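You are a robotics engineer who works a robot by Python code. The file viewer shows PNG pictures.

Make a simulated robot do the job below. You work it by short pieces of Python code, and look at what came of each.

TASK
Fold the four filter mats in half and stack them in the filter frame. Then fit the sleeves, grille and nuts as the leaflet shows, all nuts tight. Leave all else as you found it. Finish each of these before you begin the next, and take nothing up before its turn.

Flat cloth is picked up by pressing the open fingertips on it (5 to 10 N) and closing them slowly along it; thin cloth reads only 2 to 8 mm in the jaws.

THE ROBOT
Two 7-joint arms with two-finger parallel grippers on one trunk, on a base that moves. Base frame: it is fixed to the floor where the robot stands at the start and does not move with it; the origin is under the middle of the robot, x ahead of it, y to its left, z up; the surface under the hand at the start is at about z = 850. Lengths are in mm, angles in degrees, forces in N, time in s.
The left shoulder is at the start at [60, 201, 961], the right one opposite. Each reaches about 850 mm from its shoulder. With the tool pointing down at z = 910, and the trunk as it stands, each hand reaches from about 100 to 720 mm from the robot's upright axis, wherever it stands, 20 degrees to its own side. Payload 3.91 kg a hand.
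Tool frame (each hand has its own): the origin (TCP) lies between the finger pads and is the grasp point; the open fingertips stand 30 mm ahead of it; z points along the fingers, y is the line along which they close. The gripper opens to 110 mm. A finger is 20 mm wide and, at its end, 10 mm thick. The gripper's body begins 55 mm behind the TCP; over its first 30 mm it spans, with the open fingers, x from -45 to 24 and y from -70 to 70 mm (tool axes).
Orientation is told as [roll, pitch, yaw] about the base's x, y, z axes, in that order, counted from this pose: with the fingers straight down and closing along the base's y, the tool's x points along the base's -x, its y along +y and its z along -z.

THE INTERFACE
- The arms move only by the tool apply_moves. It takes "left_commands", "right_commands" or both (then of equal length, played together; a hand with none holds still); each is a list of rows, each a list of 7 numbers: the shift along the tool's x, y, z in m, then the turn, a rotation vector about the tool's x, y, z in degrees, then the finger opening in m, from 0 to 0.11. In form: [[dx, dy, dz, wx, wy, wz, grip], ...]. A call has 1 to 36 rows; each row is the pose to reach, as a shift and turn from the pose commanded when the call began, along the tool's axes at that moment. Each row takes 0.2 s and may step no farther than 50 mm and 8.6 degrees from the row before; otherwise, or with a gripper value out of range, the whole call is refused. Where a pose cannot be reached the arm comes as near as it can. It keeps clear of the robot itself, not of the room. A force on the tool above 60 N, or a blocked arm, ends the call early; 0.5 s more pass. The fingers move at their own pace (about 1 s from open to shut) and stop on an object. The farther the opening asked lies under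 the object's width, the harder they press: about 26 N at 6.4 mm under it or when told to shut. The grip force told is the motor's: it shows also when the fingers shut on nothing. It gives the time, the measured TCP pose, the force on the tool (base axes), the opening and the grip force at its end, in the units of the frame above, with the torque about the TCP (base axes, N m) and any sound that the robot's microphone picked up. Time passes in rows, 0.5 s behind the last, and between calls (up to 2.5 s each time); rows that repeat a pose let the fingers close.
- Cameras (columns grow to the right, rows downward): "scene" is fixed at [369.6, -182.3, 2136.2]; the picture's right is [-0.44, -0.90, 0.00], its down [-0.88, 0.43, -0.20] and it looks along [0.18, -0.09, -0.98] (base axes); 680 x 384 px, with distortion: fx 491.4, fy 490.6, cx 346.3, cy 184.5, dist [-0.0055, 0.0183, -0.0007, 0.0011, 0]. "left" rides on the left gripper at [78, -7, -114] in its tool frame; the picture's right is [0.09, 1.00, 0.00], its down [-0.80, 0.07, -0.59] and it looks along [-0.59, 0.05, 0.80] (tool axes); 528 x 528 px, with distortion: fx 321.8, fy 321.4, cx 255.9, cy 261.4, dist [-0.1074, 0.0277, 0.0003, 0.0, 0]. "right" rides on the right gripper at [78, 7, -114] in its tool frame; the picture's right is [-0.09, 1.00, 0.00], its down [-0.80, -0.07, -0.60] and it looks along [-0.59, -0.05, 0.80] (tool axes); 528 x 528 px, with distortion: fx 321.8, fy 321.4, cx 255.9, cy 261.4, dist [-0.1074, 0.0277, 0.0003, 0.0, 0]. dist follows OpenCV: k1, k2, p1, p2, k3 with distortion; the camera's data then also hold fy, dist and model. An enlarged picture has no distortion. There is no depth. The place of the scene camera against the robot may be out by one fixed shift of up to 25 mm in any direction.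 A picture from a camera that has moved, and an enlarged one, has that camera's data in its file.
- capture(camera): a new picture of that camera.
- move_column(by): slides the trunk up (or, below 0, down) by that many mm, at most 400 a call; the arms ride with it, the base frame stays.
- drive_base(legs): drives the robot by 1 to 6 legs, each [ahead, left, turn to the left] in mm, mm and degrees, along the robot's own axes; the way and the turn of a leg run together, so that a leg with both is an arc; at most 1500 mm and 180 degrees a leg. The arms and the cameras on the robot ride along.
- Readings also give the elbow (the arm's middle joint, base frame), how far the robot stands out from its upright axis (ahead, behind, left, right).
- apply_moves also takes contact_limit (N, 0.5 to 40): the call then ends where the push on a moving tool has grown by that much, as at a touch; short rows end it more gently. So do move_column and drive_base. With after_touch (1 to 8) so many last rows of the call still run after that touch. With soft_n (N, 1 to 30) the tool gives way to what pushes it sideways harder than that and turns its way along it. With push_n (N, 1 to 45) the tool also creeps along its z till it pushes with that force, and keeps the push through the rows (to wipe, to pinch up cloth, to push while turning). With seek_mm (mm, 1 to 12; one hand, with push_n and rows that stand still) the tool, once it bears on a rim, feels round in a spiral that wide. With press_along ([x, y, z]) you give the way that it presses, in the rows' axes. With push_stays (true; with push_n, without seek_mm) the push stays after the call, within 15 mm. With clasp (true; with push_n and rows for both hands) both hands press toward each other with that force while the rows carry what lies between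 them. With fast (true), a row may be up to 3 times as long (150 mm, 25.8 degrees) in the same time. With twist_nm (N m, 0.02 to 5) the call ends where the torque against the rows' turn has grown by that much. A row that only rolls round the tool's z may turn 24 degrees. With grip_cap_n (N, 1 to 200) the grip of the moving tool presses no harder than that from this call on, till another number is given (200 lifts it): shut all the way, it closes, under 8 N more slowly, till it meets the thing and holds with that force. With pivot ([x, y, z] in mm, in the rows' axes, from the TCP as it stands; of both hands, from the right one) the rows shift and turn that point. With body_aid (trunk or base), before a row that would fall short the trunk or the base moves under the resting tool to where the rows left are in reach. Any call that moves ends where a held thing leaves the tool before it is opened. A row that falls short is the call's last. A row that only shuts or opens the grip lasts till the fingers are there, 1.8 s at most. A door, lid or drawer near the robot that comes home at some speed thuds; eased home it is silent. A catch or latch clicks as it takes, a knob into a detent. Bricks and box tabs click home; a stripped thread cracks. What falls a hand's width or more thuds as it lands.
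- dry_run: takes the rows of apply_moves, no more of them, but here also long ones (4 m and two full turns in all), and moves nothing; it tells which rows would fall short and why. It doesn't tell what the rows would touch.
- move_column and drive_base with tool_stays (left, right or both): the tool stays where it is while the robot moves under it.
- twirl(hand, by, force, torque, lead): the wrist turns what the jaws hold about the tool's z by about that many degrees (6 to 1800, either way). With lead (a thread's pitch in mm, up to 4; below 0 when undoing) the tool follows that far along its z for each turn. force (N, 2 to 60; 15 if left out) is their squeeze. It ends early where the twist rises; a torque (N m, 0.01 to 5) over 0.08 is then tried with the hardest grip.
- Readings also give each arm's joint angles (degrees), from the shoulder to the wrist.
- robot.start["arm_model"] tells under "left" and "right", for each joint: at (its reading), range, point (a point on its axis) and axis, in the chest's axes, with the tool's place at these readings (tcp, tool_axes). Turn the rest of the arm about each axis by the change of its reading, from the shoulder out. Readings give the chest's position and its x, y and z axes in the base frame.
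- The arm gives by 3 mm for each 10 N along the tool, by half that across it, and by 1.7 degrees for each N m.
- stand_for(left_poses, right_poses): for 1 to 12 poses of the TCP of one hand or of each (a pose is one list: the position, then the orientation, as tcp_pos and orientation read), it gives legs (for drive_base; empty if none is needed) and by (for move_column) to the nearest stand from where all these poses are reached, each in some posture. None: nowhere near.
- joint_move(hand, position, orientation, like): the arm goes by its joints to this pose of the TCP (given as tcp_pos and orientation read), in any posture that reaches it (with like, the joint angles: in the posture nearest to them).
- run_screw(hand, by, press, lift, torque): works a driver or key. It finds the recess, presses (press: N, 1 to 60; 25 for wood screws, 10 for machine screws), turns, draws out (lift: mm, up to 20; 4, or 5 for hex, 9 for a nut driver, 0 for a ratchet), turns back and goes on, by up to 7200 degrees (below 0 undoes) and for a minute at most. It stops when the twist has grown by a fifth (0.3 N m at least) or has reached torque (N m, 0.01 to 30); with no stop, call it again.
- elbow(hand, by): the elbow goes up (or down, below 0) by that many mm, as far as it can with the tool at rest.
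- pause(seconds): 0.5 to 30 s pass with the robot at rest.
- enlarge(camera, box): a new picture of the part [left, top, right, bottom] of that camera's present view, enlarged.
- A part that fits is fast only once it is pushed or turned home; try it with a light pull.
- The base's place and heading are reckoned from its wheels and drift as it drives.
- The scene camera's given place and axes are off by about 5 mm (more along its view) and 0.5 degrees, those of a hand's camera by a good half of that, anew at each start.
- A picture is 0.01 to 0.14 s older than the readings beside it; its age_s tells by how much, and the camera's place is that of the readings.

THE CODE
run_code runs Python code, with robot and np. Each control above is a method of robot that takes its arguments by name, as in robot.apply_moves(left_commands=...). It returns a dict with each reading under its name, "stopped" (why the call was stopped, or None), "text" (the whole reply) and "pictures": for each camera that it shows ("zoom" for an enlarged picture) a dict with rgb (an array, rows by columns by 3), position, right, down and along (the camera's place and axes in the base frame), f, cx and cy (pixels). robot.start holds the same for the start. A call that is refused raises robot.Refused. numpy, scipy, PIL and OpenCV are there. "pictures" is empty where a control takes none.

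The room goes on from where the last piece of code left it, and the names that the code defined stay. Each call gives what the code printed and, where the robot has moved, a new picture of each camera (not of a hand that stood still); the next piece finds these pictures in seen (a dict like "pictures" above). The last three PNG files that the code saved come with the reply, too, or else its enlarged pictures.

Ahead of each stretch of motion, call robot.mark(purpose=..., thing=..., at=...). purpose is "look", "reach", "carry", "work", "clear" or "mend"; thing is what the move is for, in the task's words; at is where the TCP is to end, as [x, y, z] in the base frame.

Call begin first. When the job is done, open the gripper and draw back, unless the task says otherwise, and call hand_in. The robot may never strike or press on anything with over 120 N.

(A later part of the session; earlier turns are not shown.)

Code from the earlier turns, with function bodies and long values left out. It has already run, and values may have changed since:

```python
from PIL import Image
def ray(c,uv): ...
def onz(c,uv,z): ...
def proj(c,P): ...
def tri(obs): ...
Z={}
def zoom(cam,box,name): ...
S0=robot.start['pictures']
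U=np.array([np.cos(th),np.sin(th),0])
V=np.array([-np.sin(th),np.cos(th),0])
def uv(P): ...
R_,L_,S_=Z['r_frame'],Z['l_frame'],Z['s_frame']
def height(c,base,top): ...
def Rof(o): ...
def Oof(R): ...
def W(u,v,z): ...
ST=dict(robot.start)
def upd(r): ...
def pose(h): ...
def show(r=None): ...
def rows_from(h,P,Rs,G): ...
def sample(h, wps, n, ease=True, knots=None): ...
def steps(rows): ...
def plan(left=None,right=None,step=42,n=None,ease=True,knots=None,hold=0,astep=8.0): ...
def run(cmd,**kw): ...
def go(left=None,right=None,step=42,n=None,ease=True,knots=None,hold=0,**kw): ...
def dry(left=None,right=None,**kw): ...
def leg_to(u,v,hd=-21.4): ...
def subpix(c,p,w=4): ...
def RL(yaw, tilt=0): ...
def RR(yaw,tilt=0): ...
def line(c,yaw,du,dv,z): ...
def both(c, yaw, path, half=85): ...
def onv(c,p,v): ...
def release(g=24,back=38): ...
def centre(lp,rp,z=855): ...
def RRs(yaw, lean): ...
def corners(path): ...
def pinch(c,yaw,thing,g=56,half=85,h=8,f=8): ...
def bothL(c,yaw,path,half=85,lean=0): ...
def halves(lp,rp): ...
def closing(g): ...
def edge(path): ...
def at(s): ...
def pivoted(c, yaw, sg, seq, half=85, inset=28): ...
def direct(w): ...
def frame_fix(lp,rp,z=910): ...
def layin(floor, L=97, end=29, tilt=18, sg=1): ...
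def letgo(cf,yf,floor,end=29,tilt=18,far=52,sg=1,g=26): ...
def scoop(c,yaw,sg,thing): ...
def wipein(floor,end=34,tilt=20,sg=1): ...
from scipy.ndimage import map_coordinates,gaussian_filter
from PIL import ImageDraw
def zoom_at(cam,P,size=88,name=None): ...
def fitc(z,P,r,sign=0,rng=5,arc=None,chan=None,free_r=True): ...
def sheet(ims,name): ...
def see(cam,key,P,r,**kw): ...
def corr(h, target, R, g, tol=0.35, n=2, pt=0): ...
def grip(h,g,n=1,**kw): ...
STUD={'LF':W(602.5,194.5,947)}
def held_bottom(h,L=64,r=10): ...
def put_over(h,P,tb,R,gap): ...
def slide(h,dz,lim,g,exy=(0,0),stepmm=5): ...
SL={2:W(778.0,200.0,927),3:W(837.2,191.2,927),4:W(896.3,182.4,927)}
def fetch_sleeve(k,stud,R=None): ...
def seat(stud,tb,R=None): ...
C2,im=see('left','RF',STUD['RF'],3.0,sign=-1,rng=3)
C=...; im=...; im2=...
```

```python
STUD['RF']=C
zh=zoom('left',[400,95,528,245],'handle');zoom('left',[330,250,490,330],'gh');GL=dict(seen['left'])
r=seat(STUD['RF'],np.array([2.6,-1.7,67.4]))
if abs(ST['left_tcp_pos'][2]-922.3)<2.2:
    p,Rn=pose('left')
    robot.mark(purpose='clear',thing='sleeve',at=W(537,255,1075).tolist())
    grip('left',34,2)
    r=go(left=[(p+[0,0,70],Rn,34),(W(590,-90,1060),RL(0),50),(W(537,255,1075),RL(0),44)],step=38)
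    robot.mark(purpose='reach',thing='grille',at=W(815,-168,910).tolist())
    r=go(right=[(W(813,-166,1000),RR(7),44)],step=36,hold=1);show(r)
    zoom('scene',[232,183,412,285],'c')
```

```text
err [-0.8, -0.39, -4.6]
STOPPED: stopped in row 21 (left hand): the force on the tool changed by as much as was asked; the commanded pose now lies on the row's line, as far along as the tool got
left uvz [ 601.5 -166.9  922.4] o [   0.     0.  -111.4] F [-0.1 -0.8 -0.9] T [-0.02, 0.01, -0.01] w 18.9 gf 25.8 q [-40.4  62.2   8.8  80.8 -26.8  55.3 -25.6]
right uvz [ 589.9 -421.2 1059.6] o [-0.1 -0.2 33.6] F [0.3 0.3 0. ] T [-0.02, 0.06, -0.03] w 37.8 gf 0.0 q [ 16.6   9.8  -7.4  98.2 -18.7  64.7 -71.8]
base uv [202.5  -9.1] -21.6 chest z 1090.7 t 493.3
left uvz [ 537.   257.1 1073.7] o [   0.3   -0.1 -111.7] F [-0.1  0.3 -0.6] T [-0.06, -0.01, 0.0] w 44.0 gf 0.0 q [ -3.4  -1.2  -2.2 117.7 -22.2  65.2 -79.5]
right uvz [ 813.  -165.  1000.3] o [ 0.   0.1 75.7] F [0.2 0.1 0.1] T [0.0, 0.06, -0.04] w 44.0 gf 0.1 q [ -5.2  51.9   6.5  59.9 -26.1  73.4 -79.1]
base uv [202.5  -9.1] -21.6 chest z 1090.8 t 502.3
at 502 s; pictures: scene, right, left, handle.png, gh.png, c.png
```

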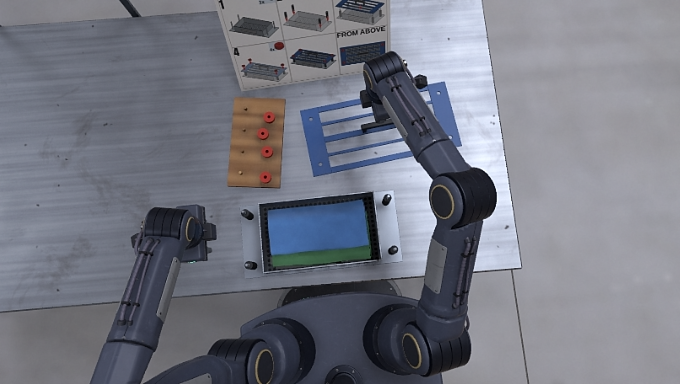

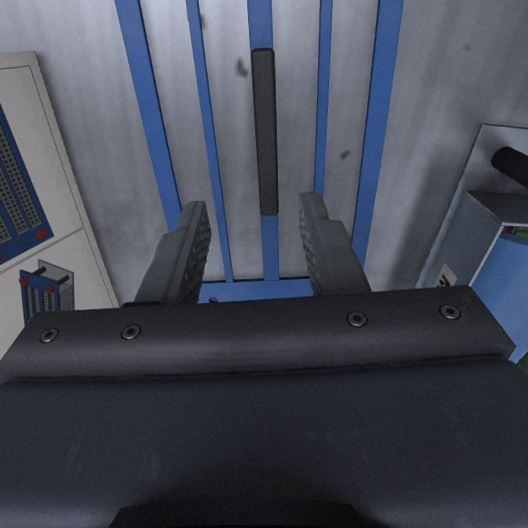

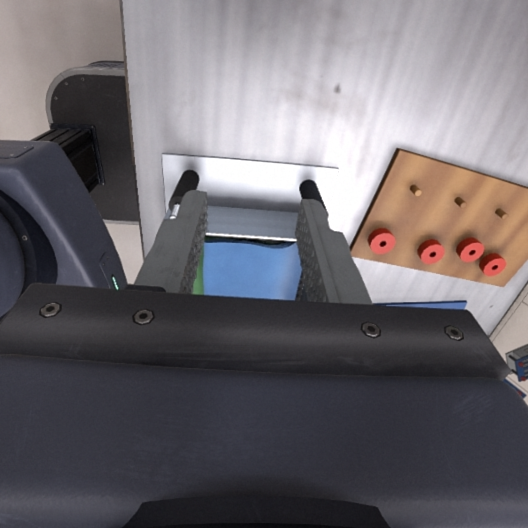

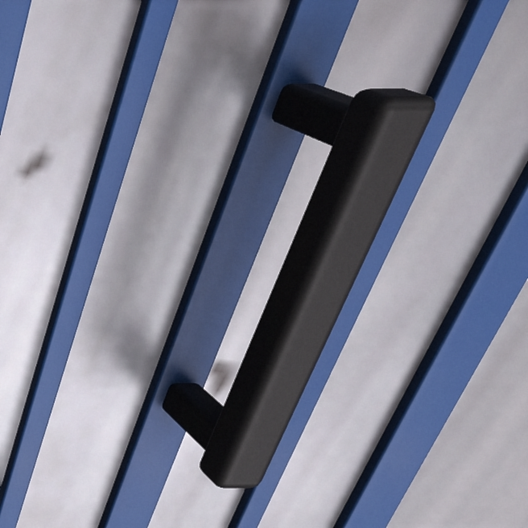

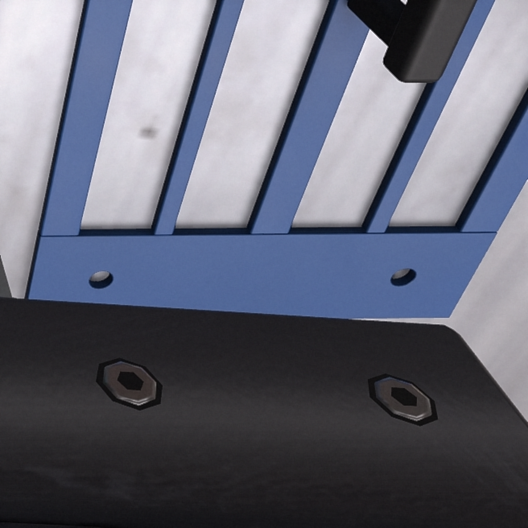

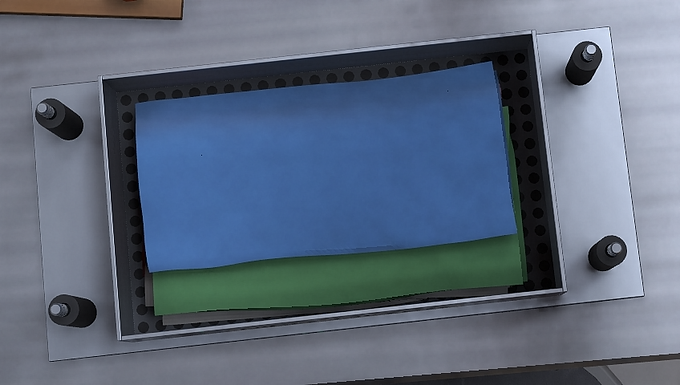

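```python
cr=seen['right'];za=zoom('right',[200,30,330,240],'a')
print(uv(tri([(cr,(262.5,50)),(zh,(237,484))])[0]),uv(tri([(cr,(269,213)),(zh,(398,96))])[0]))
for z in(893,897,901):
    e=uv(onz(cr,[(262.5,49),(269,214)],z));d=e[1]-e[0];print(z,e.ravel(),e.mean(0),np.linalg.norm(d).round(1),np.degrees(np.arctan2(-d[0],d[1])).round(2),'width',np.linalg.norm(onz(cr,(252,110),z-3)-onz(cr,(275.5,110),z-3)).round(1))
print('post feet',uv(onz(zh,[(295,105),(185,400)],856)))
print('holes R',uv(onz(Z['gh'],[(101,279),(403,276.5)],855)))
print('outer rails',uv(onz(cr,[(117,10),(163,190),(404,10),(372,230)],855)))
```

```text
[ 812.9 -234.   892. ] [ 802.2 -123.4  888.7]
893 [ 812.1 -235.9  893.   802.  -125.5  893. ] [ 807.  -180.7  893. ] 110.9 5.2 width 15.3
897 [ 812.1 -236.   897.   802.3 -127.6  897. ] [ 807.2 -181.8  897. ] 108.9 5.2 width 15.1
901 [ 812.2 -236.1  901.   802.5 -129.7  901. ] [ 807.4 -182.9  901. ] 106.8 5.2 width 14.8
post feet [[ 800.5 -131.8  856. ]
 [ 810.5 -222.1  856. ]]
holes R [[ 755.9 -360.6  855. ]
 [ 884.6 -347.8  855. ]]
outer rails [[ 909.2 -256.6  855. ]
 [ 892.9 -126.   855. ]
 [ 718.2 -263.5  855. ]
 [ 701.3  -92.5  855. ]]
at 502 s; pictures: a.png
```

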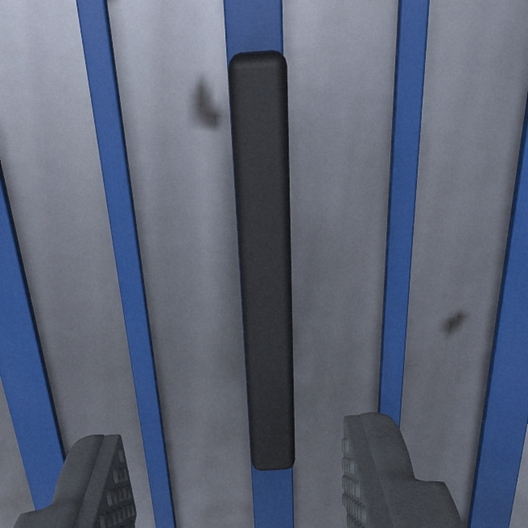

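```python
TG=W(806.2,-179,890);yg=5.6
robot.mark(purpose='reach',thing='grille',at=TG.tolist())
r=go(right=[(TG+[0,0,45],RR(yg),38),(TG,RR(yg),36)],step=22,hold=1);show(r)
cr=robot.capture(camera='right')['pictures']['right'];Image.fromarray(cr['rgb']).save('a.png');GR0=cr
r=grip('right',4,2);show(r)
robot.mark(purpose='carry',thing='grille',at=W(536,16,957).tolist())
r=go(right=[(TG+[0,0,35],RR(yg),4)],step=10,hold=2);print(r['text']);show(r)
```

```text
left uvz [ 537.1  257.  1073.7] o [   0.3   -0.1 -111.7] F [0.1 0.  0. ] T [-0.01, 0.03, 0.0] w 44.0 gf 0.0 q [ -3.4  -1.1  -2.2 117.7 -22.2  65.2 -79.5]
right uvz [ 805.9 -179.5  890.2] o [-0.3 -0.2 74.3] F [0.4 0.  0.1] T [0.02, 0.07, -0.02] w 35.0 gf 0.1 q [ -0.6  58.6   4.4  66.9 -27.9  58.5 -77.2]
base uv [202.5  -9.1] -21.6 chest z 1090.8 t 504.3
left uvz [ 537.2  257.  1073.7] o [   0.3   -0.1 -111.7] F [-0.1  0.1 -0.4] T [-0.02, -0.01, -0.01] w 44.0 gf 0.0 q [ -3.4  -1.1  -2.2 117.6 -22.2  65.2 -79.5]
right uvz [ 805.9 -179.   890.4] o [-0.2 -0.2 74.3] F [0.2 0.2 0.2] T [0.02, 0.1, -0.04] w 13.6 gf 25.6 q [ -0.7  58.7   4.4  66.7 -27.9  58.7 -77.1]
base uv [202.5  -9.1] -21.6 chest z 1090.8 t 505.5
time: 507.0
left_tcp_pos: [593.9, 43.1, 1073.7]
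left_orientation: [0.3, -0.1, -111.7]
left_force: [-0.2, 0.0, -0.5]
left_mean force: [-0.07, 0.05, -0.33]
left_wrist_torque: [-0.01, -0.02, 0.0]
left_grip_width: 44.0
left_grasp_force: 0.0
left_joint angles: [-3.4, -1.2, -2.1, 117.7, -22.2, 65.2, -79.5]
left_elbow: [350.0, 196.0, 1408.0]
right_tcp_pos: [685.5, -460.9, 924.8]
right_orientation: [0.0, 0.0, 74.0]
right_force: [0.3, 0.1, -4.4]
right_mean force: [0.19, 0.07, -4.2]
right_wrist_torque: [0.02, 0.05, -0.03]
right_grip_width: 13.6
right_grasp_force: 25.7
right_joint angles: [-1.8, 55.7, 4.9, 66.0, -27.2, 62.8, -77.2]
right_elbow: [406.0, -444.0, 1273.0]
right joints allow a turn about the tool's z of: [290.0, -110.0]
trunk travel left (down, up): [-535.0, 55.0]
robot x, y, heading: [185.2, -82.3, -21.6]
stands out: [660.0, 290.0, 380.0, 330.0]
chest position: [186.8, -80.8, 1090.8]
chest axes: [[0.931, -0.3649, -0.0022], [0.3649, 0.931, -0.0002], [0.0021, -0.0006, 1.0]]
left uvz [ 537.2  256.8 1073.7] o [   0.3   -0.1 -111.7] F [-0.2  0.  -0.5] T [-0.01, -0.02, 0.0] w 44.0 gf 0.0 q [ -3.4  -1.2  -2.1 117.7 -22.2  65.2 -79.5]
right uvz [ 806.4 -179.   924.8] o [ 0.  0. 74.] F [ 0.3  0.1 -4.4] T [0.02, 0.05, -0.03] w 13.6 gf 25.7 q [ -1.8  55.7   4.9  66.  -27.2  62.8 -77.2]
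base uv [202.5  -9.1] -21.6 chest z 1090.8 t 507.0
at 507 s; pictures: scene, right, a.png
```

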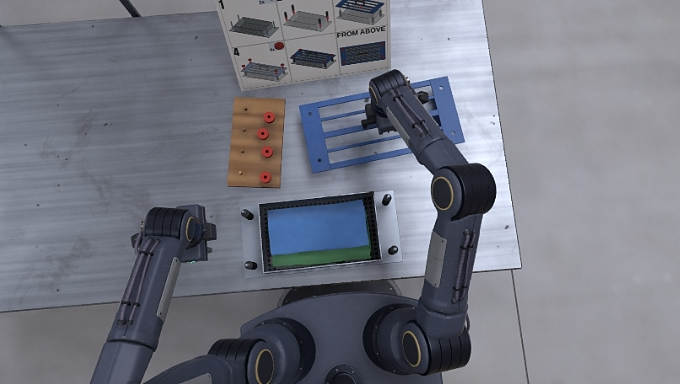

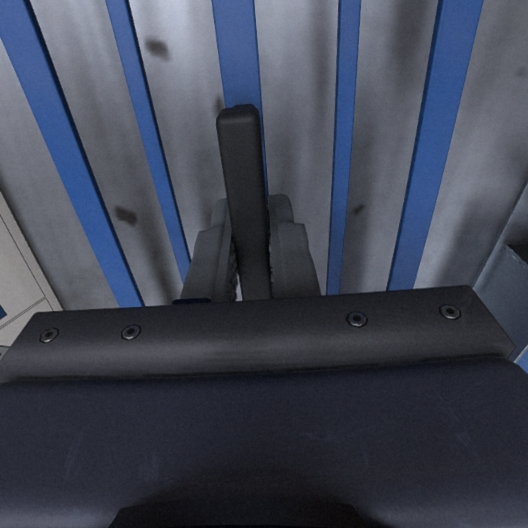

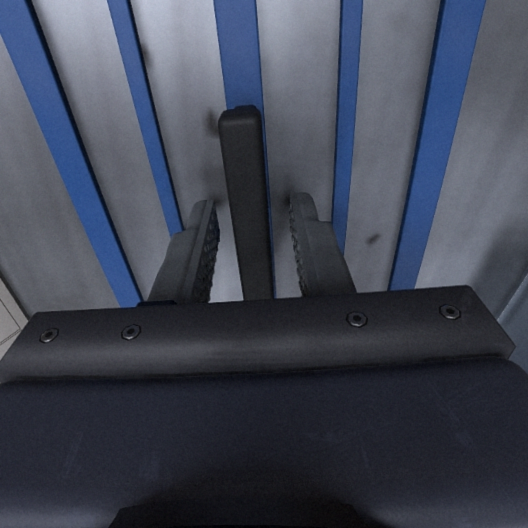

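```python
HG=W(537.2,14.3,1003);yg=-0.44
w=dict(right=[(W(795,-170,1000),RR(5),4),(W(660,-75,1022),RR(2),4),(HG+[0,0,6],RR(yg),4),(HG,RR(yg),4)])
cmd=plan(**w,step=26,hold=2);n=len(cmd['right_commands']);cmd['left_commands']=[[0,0,0,0,0,0,0.0]]*n
print(robot.dry_run(**cmd)['text'])
r=run(cmd);show(r)
zoom('left',[130,170,370,300],'a');zoom('scene',[225,175,425,295],'c')
```

```text
every row is in reach
left uvz [ 537.7  256.3 1074.1] o [   0.2   -0.1 -111.7] F [ 0.2  0.2 -0.1] T [-0.03, 0.03, -0.01] w 0.0 gf 20.0 q [ -3.5  -0.8  -2.  117.4 -22.1  65.4 -79.3]
right uvz [ 537.8   15.  1003. ] o [ 0.3  0.3 68.2] F [ 0.3  0.2 -3.9] T [0.0, 0.06, -0.04] w 13.6 gf 25.5 q [-34.4  33.6   9.9 109.8 -24.8  54.4 -28.5]
base uv [202.5  -9.1] -21.6 chest z 1090.8 t 513.1
at 513 s; pictures: scene, right, left, a.png, c.png
```

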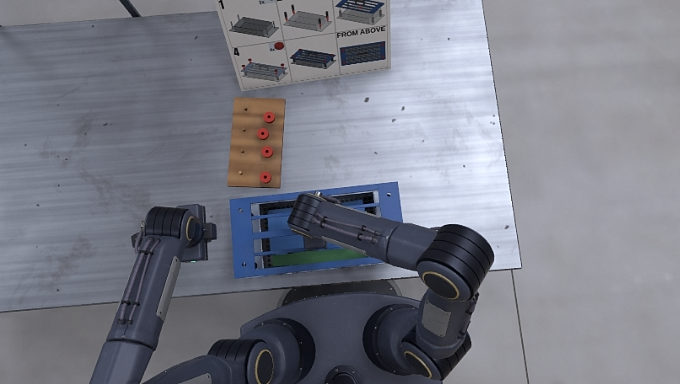

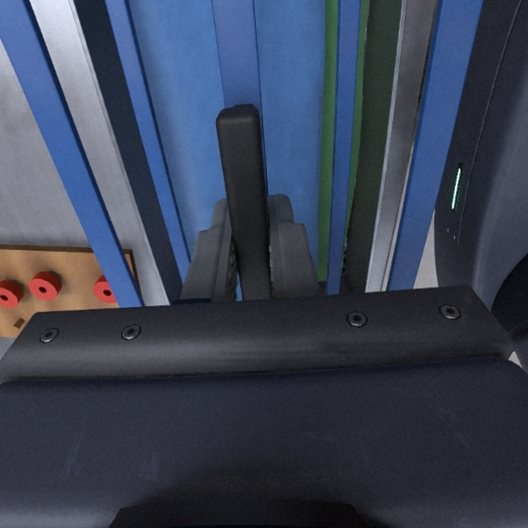

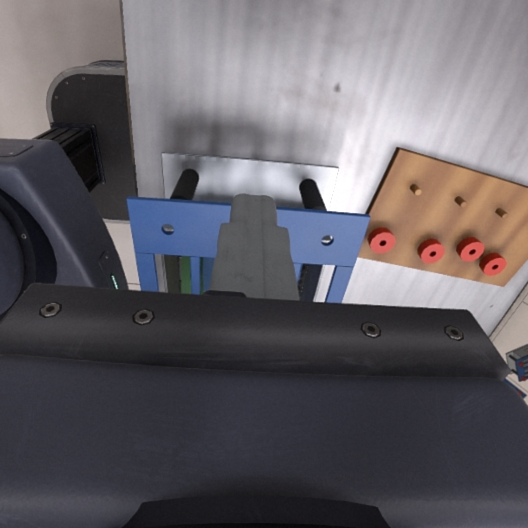

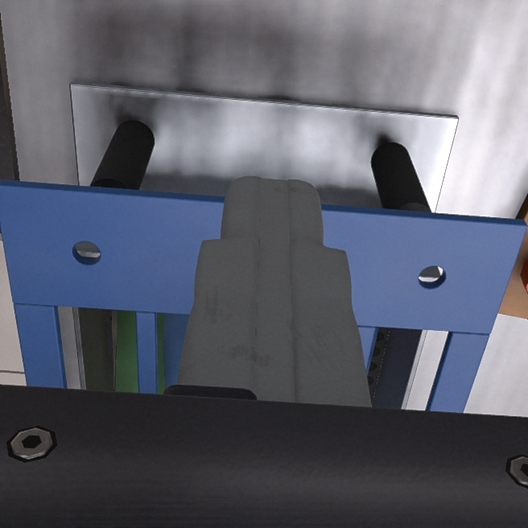

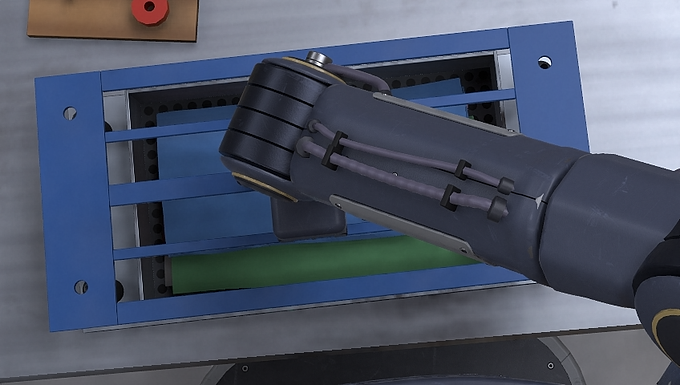

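```python
def zoom_scene(P,size=64):
    p=proj(S0['scene'],P);w_=int(size*680/384)
    x=int(np.clip(p[0]-w_/2,0,680-w_));y=int(np.clip(p[1]-size/2,0,384-size))
    return robot.enlarge(camera='scene',box=[x,y,x+w_,y+size])['pictures']['zoom']
def crop(im,z,C,s=60):
    x,y=proj(z,C);return im.crop((x-s,y-s,x+s,y+s))
SS={};ims=[]
for k,p in[('RF',(591,48.5)),('LF',(42,107)),('LN',(55,309))]:
    C,rr,s,im=fitc(S_,onz(S_,p,947),3.2,sign=-1,rng=2);SS[k]=C;print('stud',k,np.round(uv(C),2).tolist(),round(rr,2));ims.append(crop(im,S_,C,25))
BLUE=(-1,0,1)
def holes(zt):
    out={};ims=[]
    for k in('LF','LN','RF'):
        z=zoom_scene(SS[k]+[0,0,zt-947]);C,rr,s,im=fitc(z,SS[k]+[0,0,zt-947],5.1,sign=1,rng=6,chan=BLUE);out[k]=uv(C-SS[k])[:2];print('scene hole',k,np.round(out[k],2).tolist(),round(rr,2),round(s,1));ims.append(crop(im,z,C,30))
    P={}
    for k in('LF','LN'):
        z=zoom_at('left',STUD[k]+[0,0,zt-947]);C,rr,s,im=fitc(z,STUD[k]+[0,0,zt-947],5.1,sign=1,rng=6,chan=BLUE);P[k]=C;out['l'+k]=uv(C-STUD[k])[:2];print('left hole',k,np.round(out['l'+k],2).tolist(),round(rr,2),round(s,1));ims.append(crop(im,z,C,80))
    print('spacing',np.linalg.norm(P['LF']-P['LN']).round(2),'studs',np.linalg.norm(STUD['LF']-STUD['LN']).round(2))
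    return out,ims
out,i2=holes(pose('right')[0][2]-35.4);sheet(ims+i2,'a')
```

```text
stud RF [613.83, -155.8, 947.0] 2.56
stud LF [605.21, 202.99, 947.0] 2.63
stud LN [475.56, 199.51, 947.0] 2.58
scene hole LF [0.3, 1.47] 4.95 4.7
scene hole LN [0.19, 1.9] 4.92 4.9
scene hole RF [0.56, 0.98] 4.94 4.7
left hole LF [-0.52, 2.17] 4.94 5.6
left hole LN [0.3, 1.57] 4.99 5.8
spacing 129.35 studs 130.18
at 513 s; pictures: a.png
```

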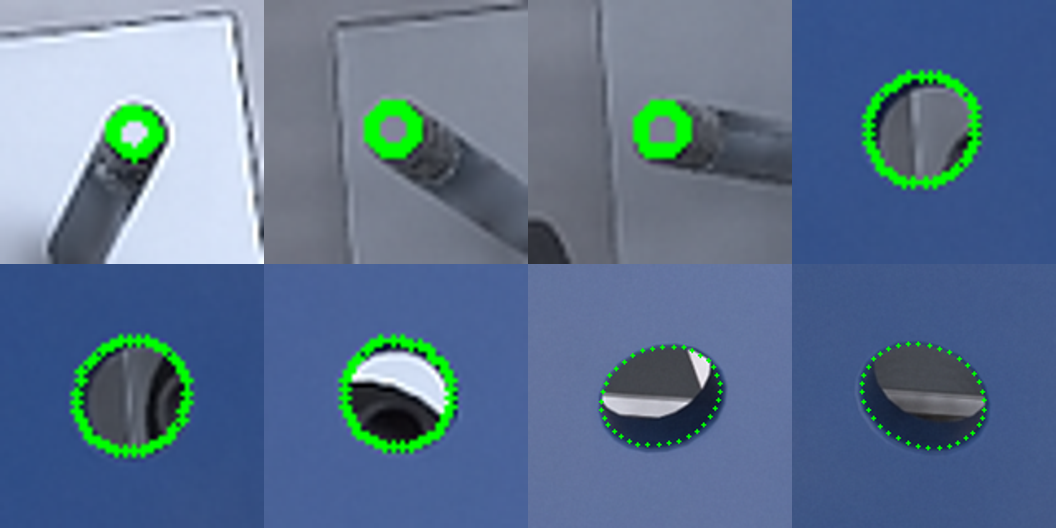

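```python
p,Rn=pose('right')
robot.mark(purpose='carry',thing='grille',at=(p+W(-0.2,-1.3,-42)).tolist())
r=run(dict(right_commands=[list(Rn.T@W(-0.2*s,-1.3*s,-z)/1000)+[0,0,0,.004] for s,z in((.6,5),(1,10),(1,12))]))
r=slide('right',pose('right')[0][2]-957,7,4,stepmm=3);show(r)
zoom('left',[130,150,370,280],'a');zoom('scene',[225,175,425,295],'c')
```

```text
STOPPED: stopped in row 12 (right hand): the force on the tool changed by as much as was asked; the commanded pose now lies on the row's line, as far along as the tool got
STOPPED: stopped in row 12 (right hand): the force on the tool changed by as much as was asked; the commanded pose now lies on the row's line, as far along as the tool got
left uvz [ 537.6  256.3 1074. ] o [   0.2   -0.1 -111.7] F [ 0.2  0.1 -0.1] T [-0.01, 0.03, -0.01] w 0.0 gf 20.6 q [ -3.5  -0.8  -2.  117.4 -22.1  65.4 -79.3]
right uvz [537.4  13.4 960.5] o [ 0.1  0.  68.1] F [ 0.3  0.1 -4.1] T [0.01, 0.07, -0.03] w 13.6 gf 25.6 q [-34.1  38.2   7.9 112.7 -27.8  46.5 -26.3]
base uv [202.5  -9.1] -21.6 chest z 1090.7 t 517.2
at 517 s; pictures: scene, right, a.png, c.png
```

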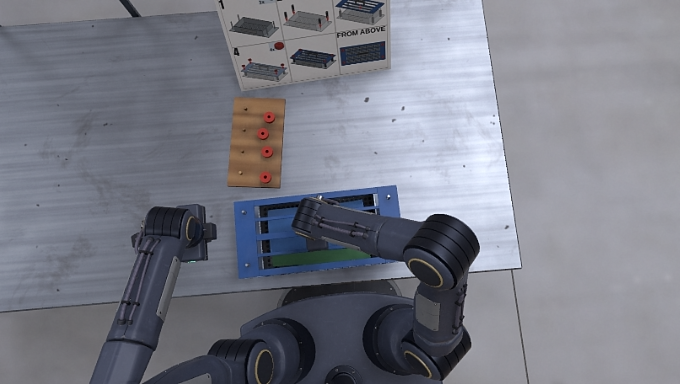

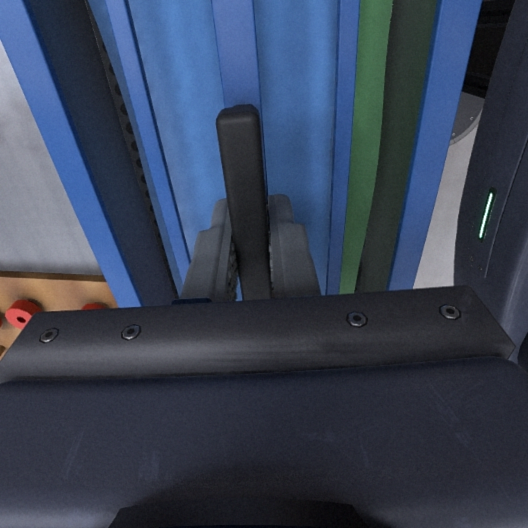

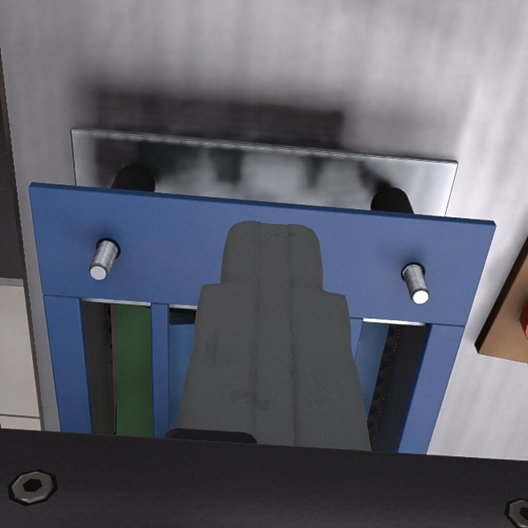

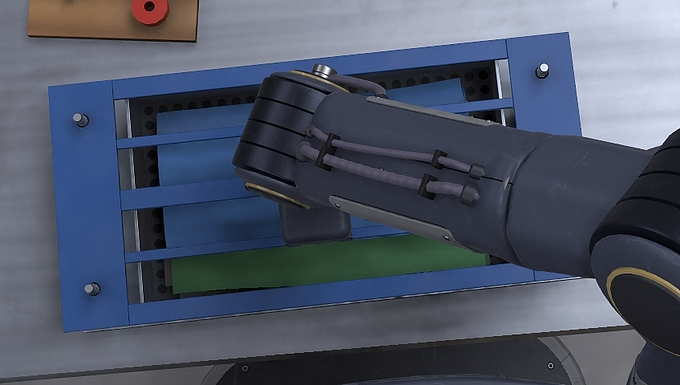

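```python
p,Rn=pose('right')
robot.mark(purpose='clear',thing='grille',at=W(590,-420,1060).tolist())
run(dict(right_commands=[[0,0,.0006,0,0,0,.004],[0,0,.0006,0,0,0,.036],[0,0,.0006,0,0,0,.036]]))
r=go(right=[(p+[0,0,55],Rn,36),(W(560,-150,1055),RR(-12),40),(W(590,-420,1060),RR(-35),40)],step=40)
robot.mark(purpose='reach',thing='nut',at=W(699,141,894).tolist())
r=go(left=[(W(630,200,1030),RL(0),30),(W(699,141,950),RL(0),42)],step=34,hold=1);show(r)
zoom('scene',[225,175,425,295],'c')
NUT={1:W(697.8,142.8,877),2:W(767,133,877),3:W(817.8,139.7,877),4:W(862,119.5,877)}
RED=(1,-.5,-.5)
def flats(z,C):
    g=gaussian_filter(z['rgb'].astype(float)@np.array(RED),1.0);a=np.arange(0,360,2.)
    D=np.outer(np.cos(np.radians(a)),U)+np.outer(np.sin(np.radians(a)),V);best=[]
    for ph in np.arange(-15,15,1.):
        k=1/np.cos(np.radians((a-ph+15)%30-15))
        for ri in np.arange(13.8,15.6,.1):
            pi,po=proj(z,C+D*(k*ri-.2)[:,None]),proj(z,C+D*(k*ri+.2)[:,None])
            d=map_coordinates(g,pi.T[::-1],order=1,mode='nearest')-map_coordinates(g,po.T[::-1],order=1,mode='nearest')
            best.append((np.mean(np.sign(d)*np.sqrt(np.abs(d))),ph,ri))
    return max(best)
ims=[];FLAT={}
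for k in(1,2,3,4):
    z=zoom_at('left',NUT[k]);C,rr,s,im=fitc(z,NUT[k],4.3,sign=1,rng=4);f=flats(z,C);FLAT[k]=f[1];print(k,np.round(uv(C),2).tolist(),round(rr,2),round(s,1),np.round(f,2).tolist());ims.append(im)
    if s>6: NUT[k]=C
sheet(ims,'a')
```

```text
left uvz [699.1 142.4 949.4] o [   0.2    0.1 -111.3] F [ 0.1  0.5 -0.6] T [-0.06, 0.02, -0.02] w 40.7 gf 0.1 q [ -9.3  39.8  -0.2  94.2 -25.5  51.9 -63.9]
right uvz [ 590.9 -420.8 1060.5] o [ 0.   0.2 33.7] F [0.4 0.3 0. ] T [-0.01, 0.07, -0.02] w 38.7 gf 0.0 q [  9.9  10.3 -14.8  97.8 -17.5  64.7 -73. ]
base uv [202.5  -9.1] -21.6 chest z 1090.8 t 525.6
1 [698.28, 142.85, 877.0] 4.31 9.6 [5.99, 1.0, 14.6]
2 [767.26, 132.77, 877.0] 4.31 10.2 [5.85, -6.0, 14.6]
3 [818.41, 139.99, 877.0] 4.3 9.5 [5.89, 13.0, 14.6]
4 [862.67, 119.69, 877.0] 4.28 9.2 [5.56, 12.0, 14.6]
at 526 s; pictures: scene, right, left, c.png, a.png
```

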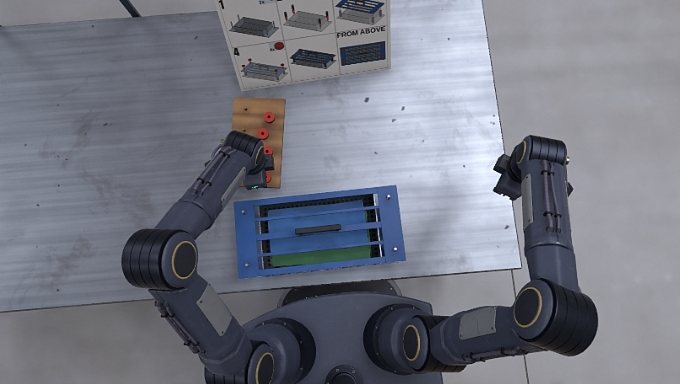

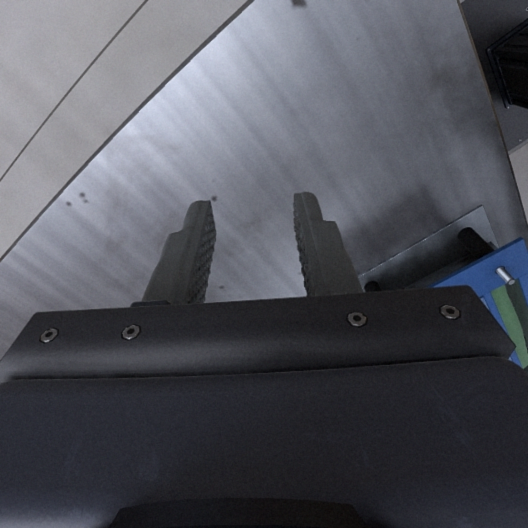

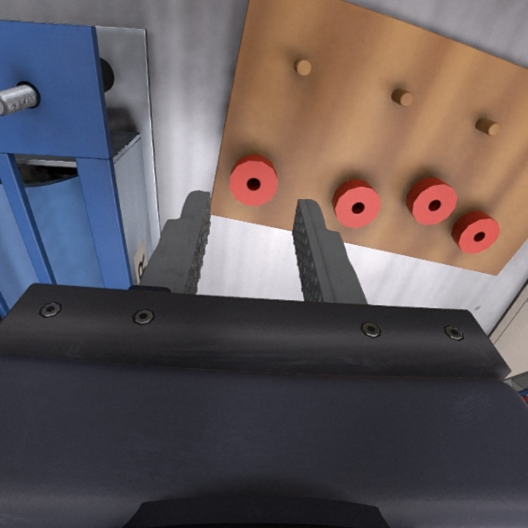

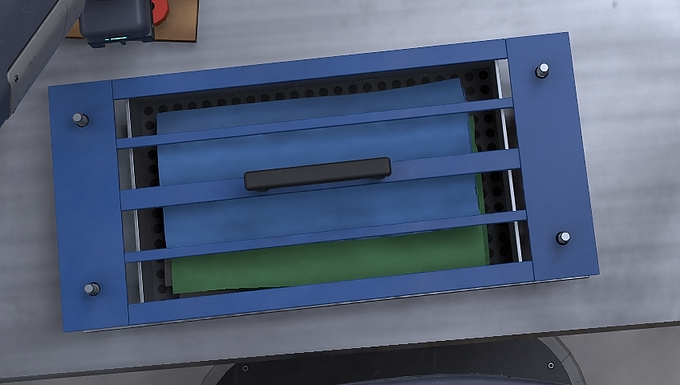

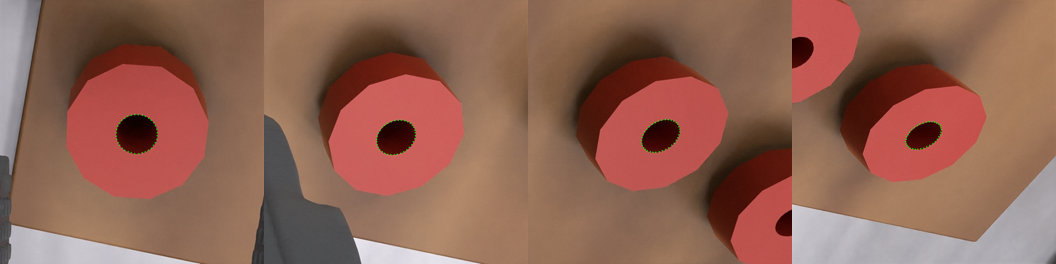

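```python
r=robot.capture(camera='left')
from PIL import Image
Image.fromarray(r['pictures']['left']['rgb']).save('l.png')
r2=robot.capture(camera='scene')
Image.fromarray(r2['pictures']['scene']['rgb']).save('s.png')
print(r['text'][:1500])
```

```text
taken
at 526 s; pictures: l.png, s.png
```

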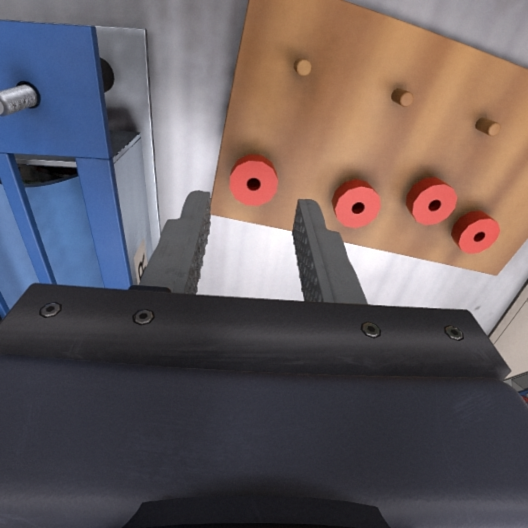

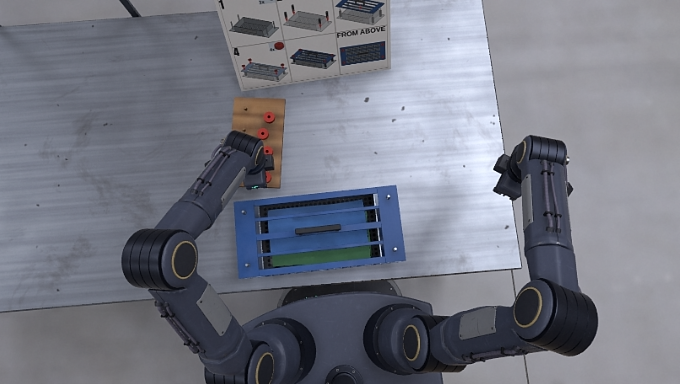

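```python
z=zoom('scene',[215,0,400,100],'leaf.png')
z=zoom('left',[190,130,330,270],'nut1.png')
show()
print(robot.start['arm_model']['left'])
```

```text
left uvz [699.1 142.4 949.4] o [   0.2    0.1 -111.3] F [ 0.1  0.5 -0.6] T [-0.06, 0.02, -0.02] w 40.7 gf 0.1 q [ -9.3  39.8  -0.2  94.2 -25.5  51.9 -63.9]
right uvz [ 590.9 -420.8 1060.5] o [ 0.   0.2 33.7] F [0.4 0.3 0. ] T [-0.01, 0.07, -0.02] w 38.7 gf 0.0 q [  9.9  10.3 -14.8  97.8 -17.5  64.7 -73. ]
base uv [202.5  -9.1] -21.6 chest z 1090.8 t 525.6
{'at': [-38.27, 30.29, -3.46, 72.2, -14.58, 89.35, 36.78], 'range': [[-129.0, 129.0], [-84.0, 118.0], [-147.0, 147.0], [2.0, 152.0], [-164.0, 164.0], [-115.0, 115.0], [-172.0, 172.0]], 'point': [[58.8, 146.8, -151.0], [58.6, 202.1, 0.2], [98.6, 202.4, 93.3], [192.0, 203.2, 310.7], [271.9, 143.4, 309.8], [441.8, 16.4, 307.9], [442.0, 16.4, 237.9]], 'axis': [[-0.0014, 0.3436, 0.9391], [0.6198, 0.7373, -0.2688], [-0.3946, -0.0033, -0.9189], [0.5778, 0.7767, -0.2509], [-0.8009, 0.5987, 0.0091], [0.5988, 0.8009, 0.0009], [-0.0024, 0.0007, 1.0]], 'slides': [False, False, False, False, False, False, False], 'tcp': [442.3, 16.3, 102.9], 'tool_axes': [[-1.0, 0.0, -0.0024], [0.0, 1.0, -0.0007], [0.0024, -0.0007, -1.0]]}
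at 526 s; pictures: leaf.png.png, nut1.png.png
```

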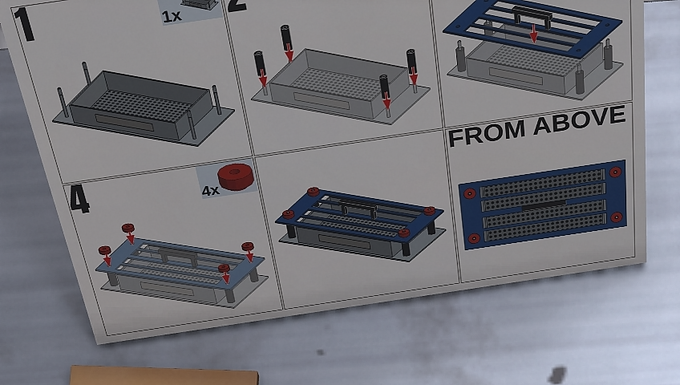

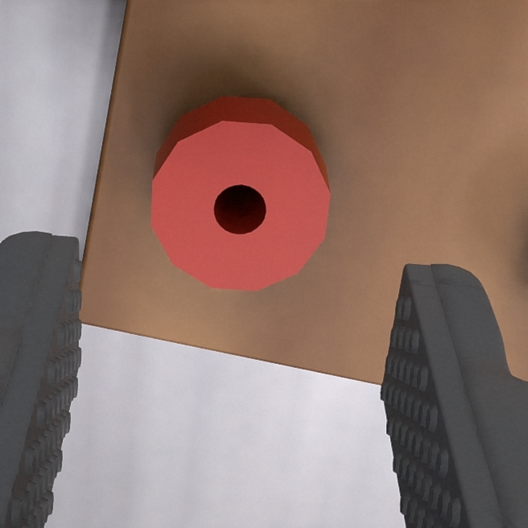

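```python
C,im=see('left','N1',W(698.28,142.85,877),4.3,sign=1,rng=2)
off=W(1.3,-2,0)
P=C+off;P[2]=894.0
print(uv(P))
robot.mark(purpose='reach',thing='first nut',at=P.tolist())
Pm=P+[0,0,25]
r=go(left=[(Pm,RL(1),42),(P,RL(1),42)],step=16,hold=1)
show(r)
r=grip('left',0,1);show(r)
z=zoom('left',[190,130,330,270],'nut1')
```

```text
N1 [698.29, 142.85, 877.0] r 4.32 s 9.6
[699.6 140.8 894. ]
left uvz [699.7 140.1 895.1] o [  -0.1    0.2 -110.6] F [ 0.1  0.2 -0.2] T [-0.02, 0.03, 0.0] w 40.7 gf 0.0 q [ -8.3  46.3  -1.7  94.8 -27.2  44.9 -61.7]
right uvz [ 590.9 -420.8 1060.5] o [ 0.   0.2 33.7] F [0.4 0.3 0.1] T [-0.03, 0.08, -0.02] w 38.7 gf 0.0 q [  9.9  10.3 -14.8  97.8 -17.5  64.7 -73. ]
base uv [202.5  -9.1] -21.6 chest z 1090.8 t 527.5
left uvz [699.8 140.5 894.9] o [  -0.2   -0.3 -110.6] F [ 0.   0.3 -0.4] T [-0.05, 0.01, -0.01] w 27.7 gf 25.7 q [ -7.8  46.2  -1.4  94.7 -26.9  44.9 -62.2]
right uvz [ 590.9 -420.8 1060.4] o [ 0.   0.2 33.7] F [0.4 0.3 0. ] T [-0.02, 0.08, -0.02] w 38.7 gf 0.0 q [  9.9  10.3 -14.8  97.8 -17.5  64.7 -73. ]
base uv [202.5  -9.1] -21.6 chest z 1090.8 t 528.3
at 528 s; pictures: scene, left, nut1.png
```

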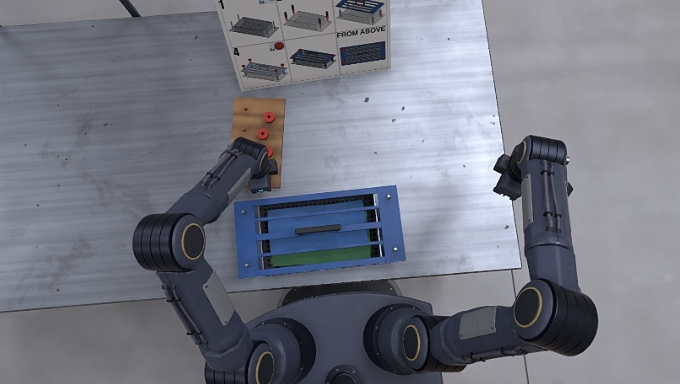

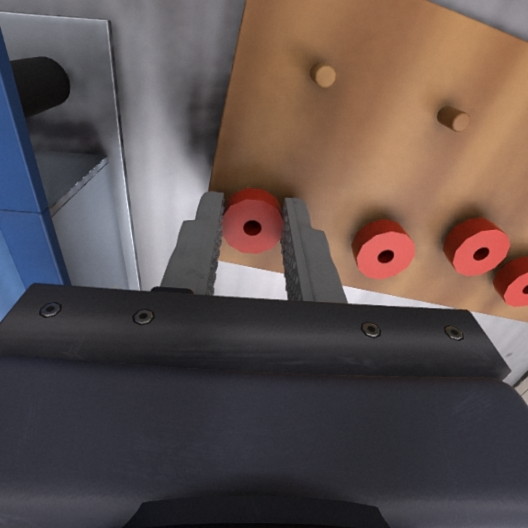

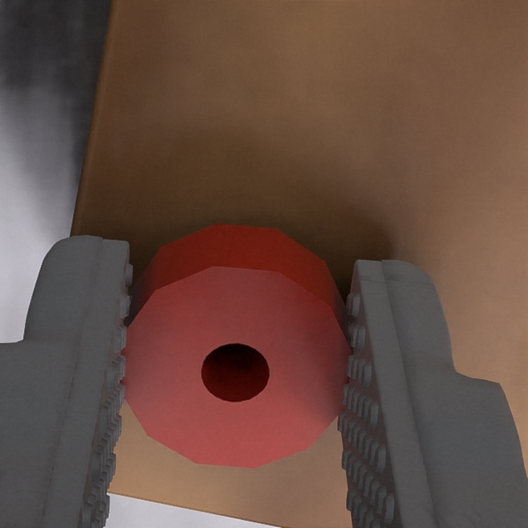

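```python
def held_nut(h='left',L=17.9):
    p,R=pose(h);P=p+R@[2,-1.3,L];z=zoom_at(h,P)
    C,rr,s,im=fitc(z,P,4.3,sign=1,rng=2);t=R.T@(C-p);print('nut hole in tool',np.round(t,2).tolist(),'r %.2f s %.1f'%(rr,s));return t,im
Lnut=pose('left')[0][2]-877
t0,im0=held_nut(L=Lnut)
S=STUD['LF'];print(S,uv(S) if len(S)==3 else None)
```

```text
nut hole in tool [1.31, -1.45, 17.9] r 4.35 s 8.6
[632.4 -37.3 947. ] [602.4 196.  947. ]
at 528 s; pictures: 528_zoom.png
```

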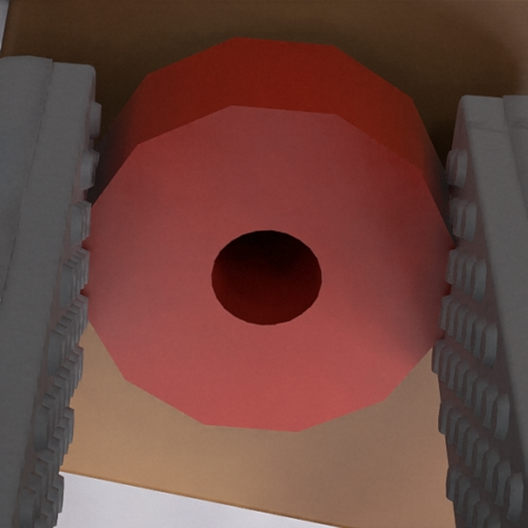

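```python
p,R=pose('left')
tb=np.array([t0[0],t0[1],Lnut+16])
Pf=put_over('left',S,tb,RL(0),0)
Ph=Pf+W(0,-12,20)
robot.mark(purpose='carry',thing='first nut',at=(Pf).tolist())
r=go(left=[(p+W(-3,1,60),RL(1),0),(W(665,156,1008),RL(0.5),0),(Ph,RL(0),0)],step=36,hold=1)
show(r)
t1,im1=held_nut(L=Lnut)
C,im2=see('left','LF',S,3.0,sign=-1,rng=3)
sheet([im1,im2],'chk')
```

```text
left uvz [ 602.6  182.4 1001.3] o [  -0.1    0.2 -111. ] F [-0.1  0.4 -0.6] T [-0.06, 0.0, -0.01] w 27.7 gf 25.7 q [ -8.2  20.    0.4 112.9 -25.5  53.  -64.5]
right uvz [ 590.7 -420.6 1060.6] o [ 0.   0.2 33.7] F [0.4 0.3 0. ] T [-0.03, 0.07, -0.04] w 38.7 gf 0.0 q [  9.9  10.4 -14.8  97.7 -17.4  64.7 -73. ]
base uv [202.5  -9.1] -21.6 chest z 1090.8 t 530.3
nut hole in tool [1.13, -1.32, 17.9] r 4.35 s 8.2
LF [605.81, 193.55, 947.0] r 2.72 s 1.2
at 530 s; pictures: scene, left, chk.png
```

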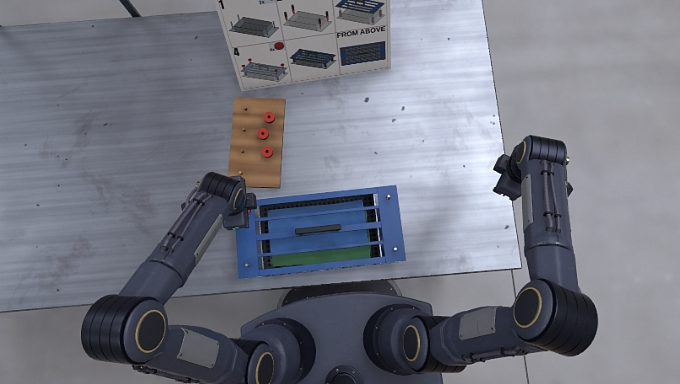

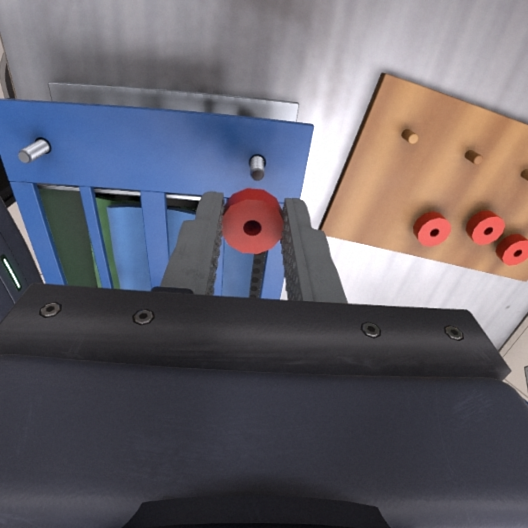

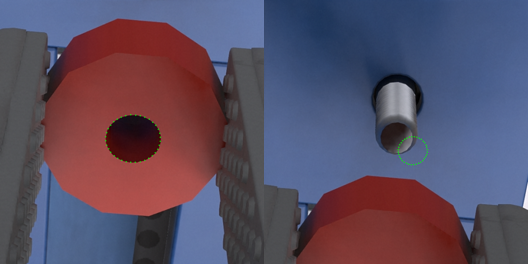

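```python
z=zoom_at('left',S,size=60)
C,rr,s,im=fitc(z,S,3.0,sign=0,rng=1.5,free_r=False);print(uv(C),rr,s)
C2,rr,s,im2=fitc(z,S,3.0,sign=-1,rng=1.5,chan=(1,0,-1));print(uv(C2),rr,s)
im2.save('a.png');im.save('b.png')
```

```text
[601.3 196.8 947. ] 3.0 5.187865796561926
[602.9 195.7 947. ] 3.218528547914527 4.44962084191333
at 530 s; pictures: a.png, b.png
```

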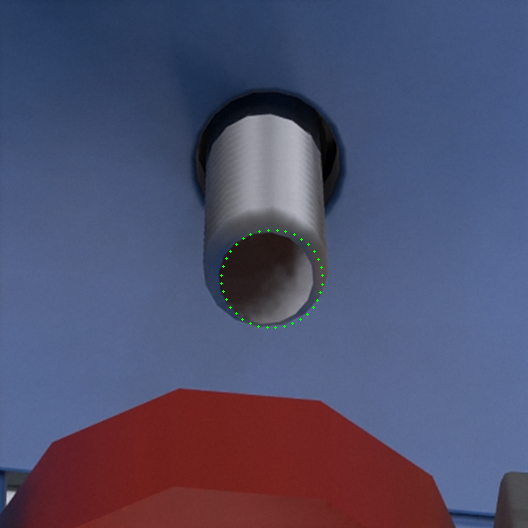

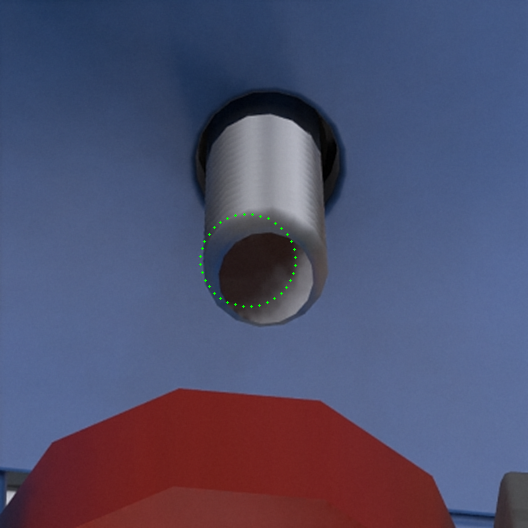

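```python
Cs=onz(z,(266.5,278.3),947);print(np.round(uv(Cs),2).tolist(), proj(z,S))
def studfit(cam,S,size=60,rng=1.5):
    z=zoom_at(cam,S,size=size);img=z['rgb'].astype(float)
    gs=[gaussian_filter(img[...,k],1.2) for k in range(3)]
    a=np.radians(np.arange(0,360,4.));D=np.outer(np.cos(a),U)+np.outer(np.sin(a),V)
    def sc(C,r=3.0,e=0.12):
        pi,po=proj(z,C+D*(r-e)).T[::-1],proj(z,C+D*(r+e)).T[::-1]
        d=np.sqrt(sum((map_coordinates(g,pi,order=1)-map_coordinates(g,po,order=1))**2 for g in gs))
        return np.mean(np.sqrt(d))
    b=max((sc(S+i*U+j*V),i,j) for i in np.arange(-rng,rng+.01,.1) for j in np.arange(-rng,rng+.01,.1))
    C=S+b[1]*U+b[2]*V;im=Image.fromarray(z['rgb']);dr=ImageDraw.Draw(im)
    for x_,y_ in proj(z,C+3*D[::2]): dr.ellipse([x_-1,y_-1,x_+1,y_+1],fill=(0,255,0))
    print('stud',np.round(uv(C),2).tolist(),'s %.2f'%b[0]);return C,im
C,im=studfit('left',S);im.save('a.png')
```

```text
[602.56, 195.78, 947.0] [264.1 274.6]
stud [602.48, 195.8, 947.0] s 7.03
at 530 s; pictures: a.png
```

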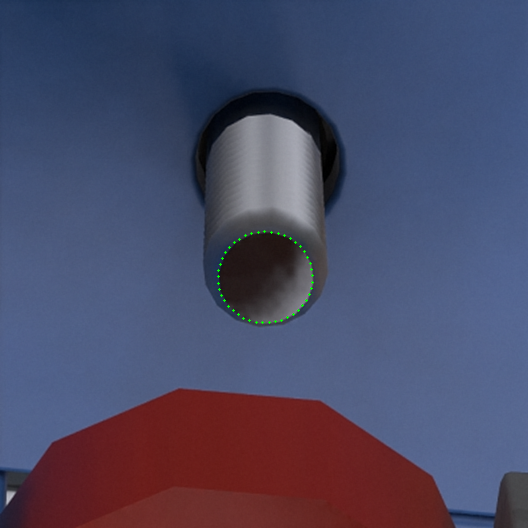

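```python
zs=np.arange(926,945,.05)
prof=[]
for k in range(4):
    z=zoom_at('left',C-[0,0,10],size=60);g=z['rgb'].astype(float).mean(2)
    for a in np.radians(np.arange(30,151,5.)):
        Q=C+4*(np.cos(a)*U+np.sin(a)*V);pts=np.array([[Q[0],Q[1],q] for q in zs])
        v=map_coordinates(g,proj(z,pts).T[::-1],order=1)
        from scipy.ndimage import gaussian_filter1d
        prof.append(v-gaussian_filter1d(v,30))
prof=np.array(prof)
per=np.arange(0.6,3.5,.02)
pw=[np.mean(np.abs(prof@np.exp(2j*np.pi*zs/p))**2) for p in per]
for i in np.argsort(pw)[::-1][:8]: print(round(per[i],2),round(pw[i]))
```

```text
3.48 1923811
3.46 1907105
3.44 1889997
3.42 1872602
3.4 1855036
3.38 1837417
3.36 1819857
3.34 1802459
at 530 s; pictures: 542_zoom.png, 544_zoom.png, 546_zoom.png
```

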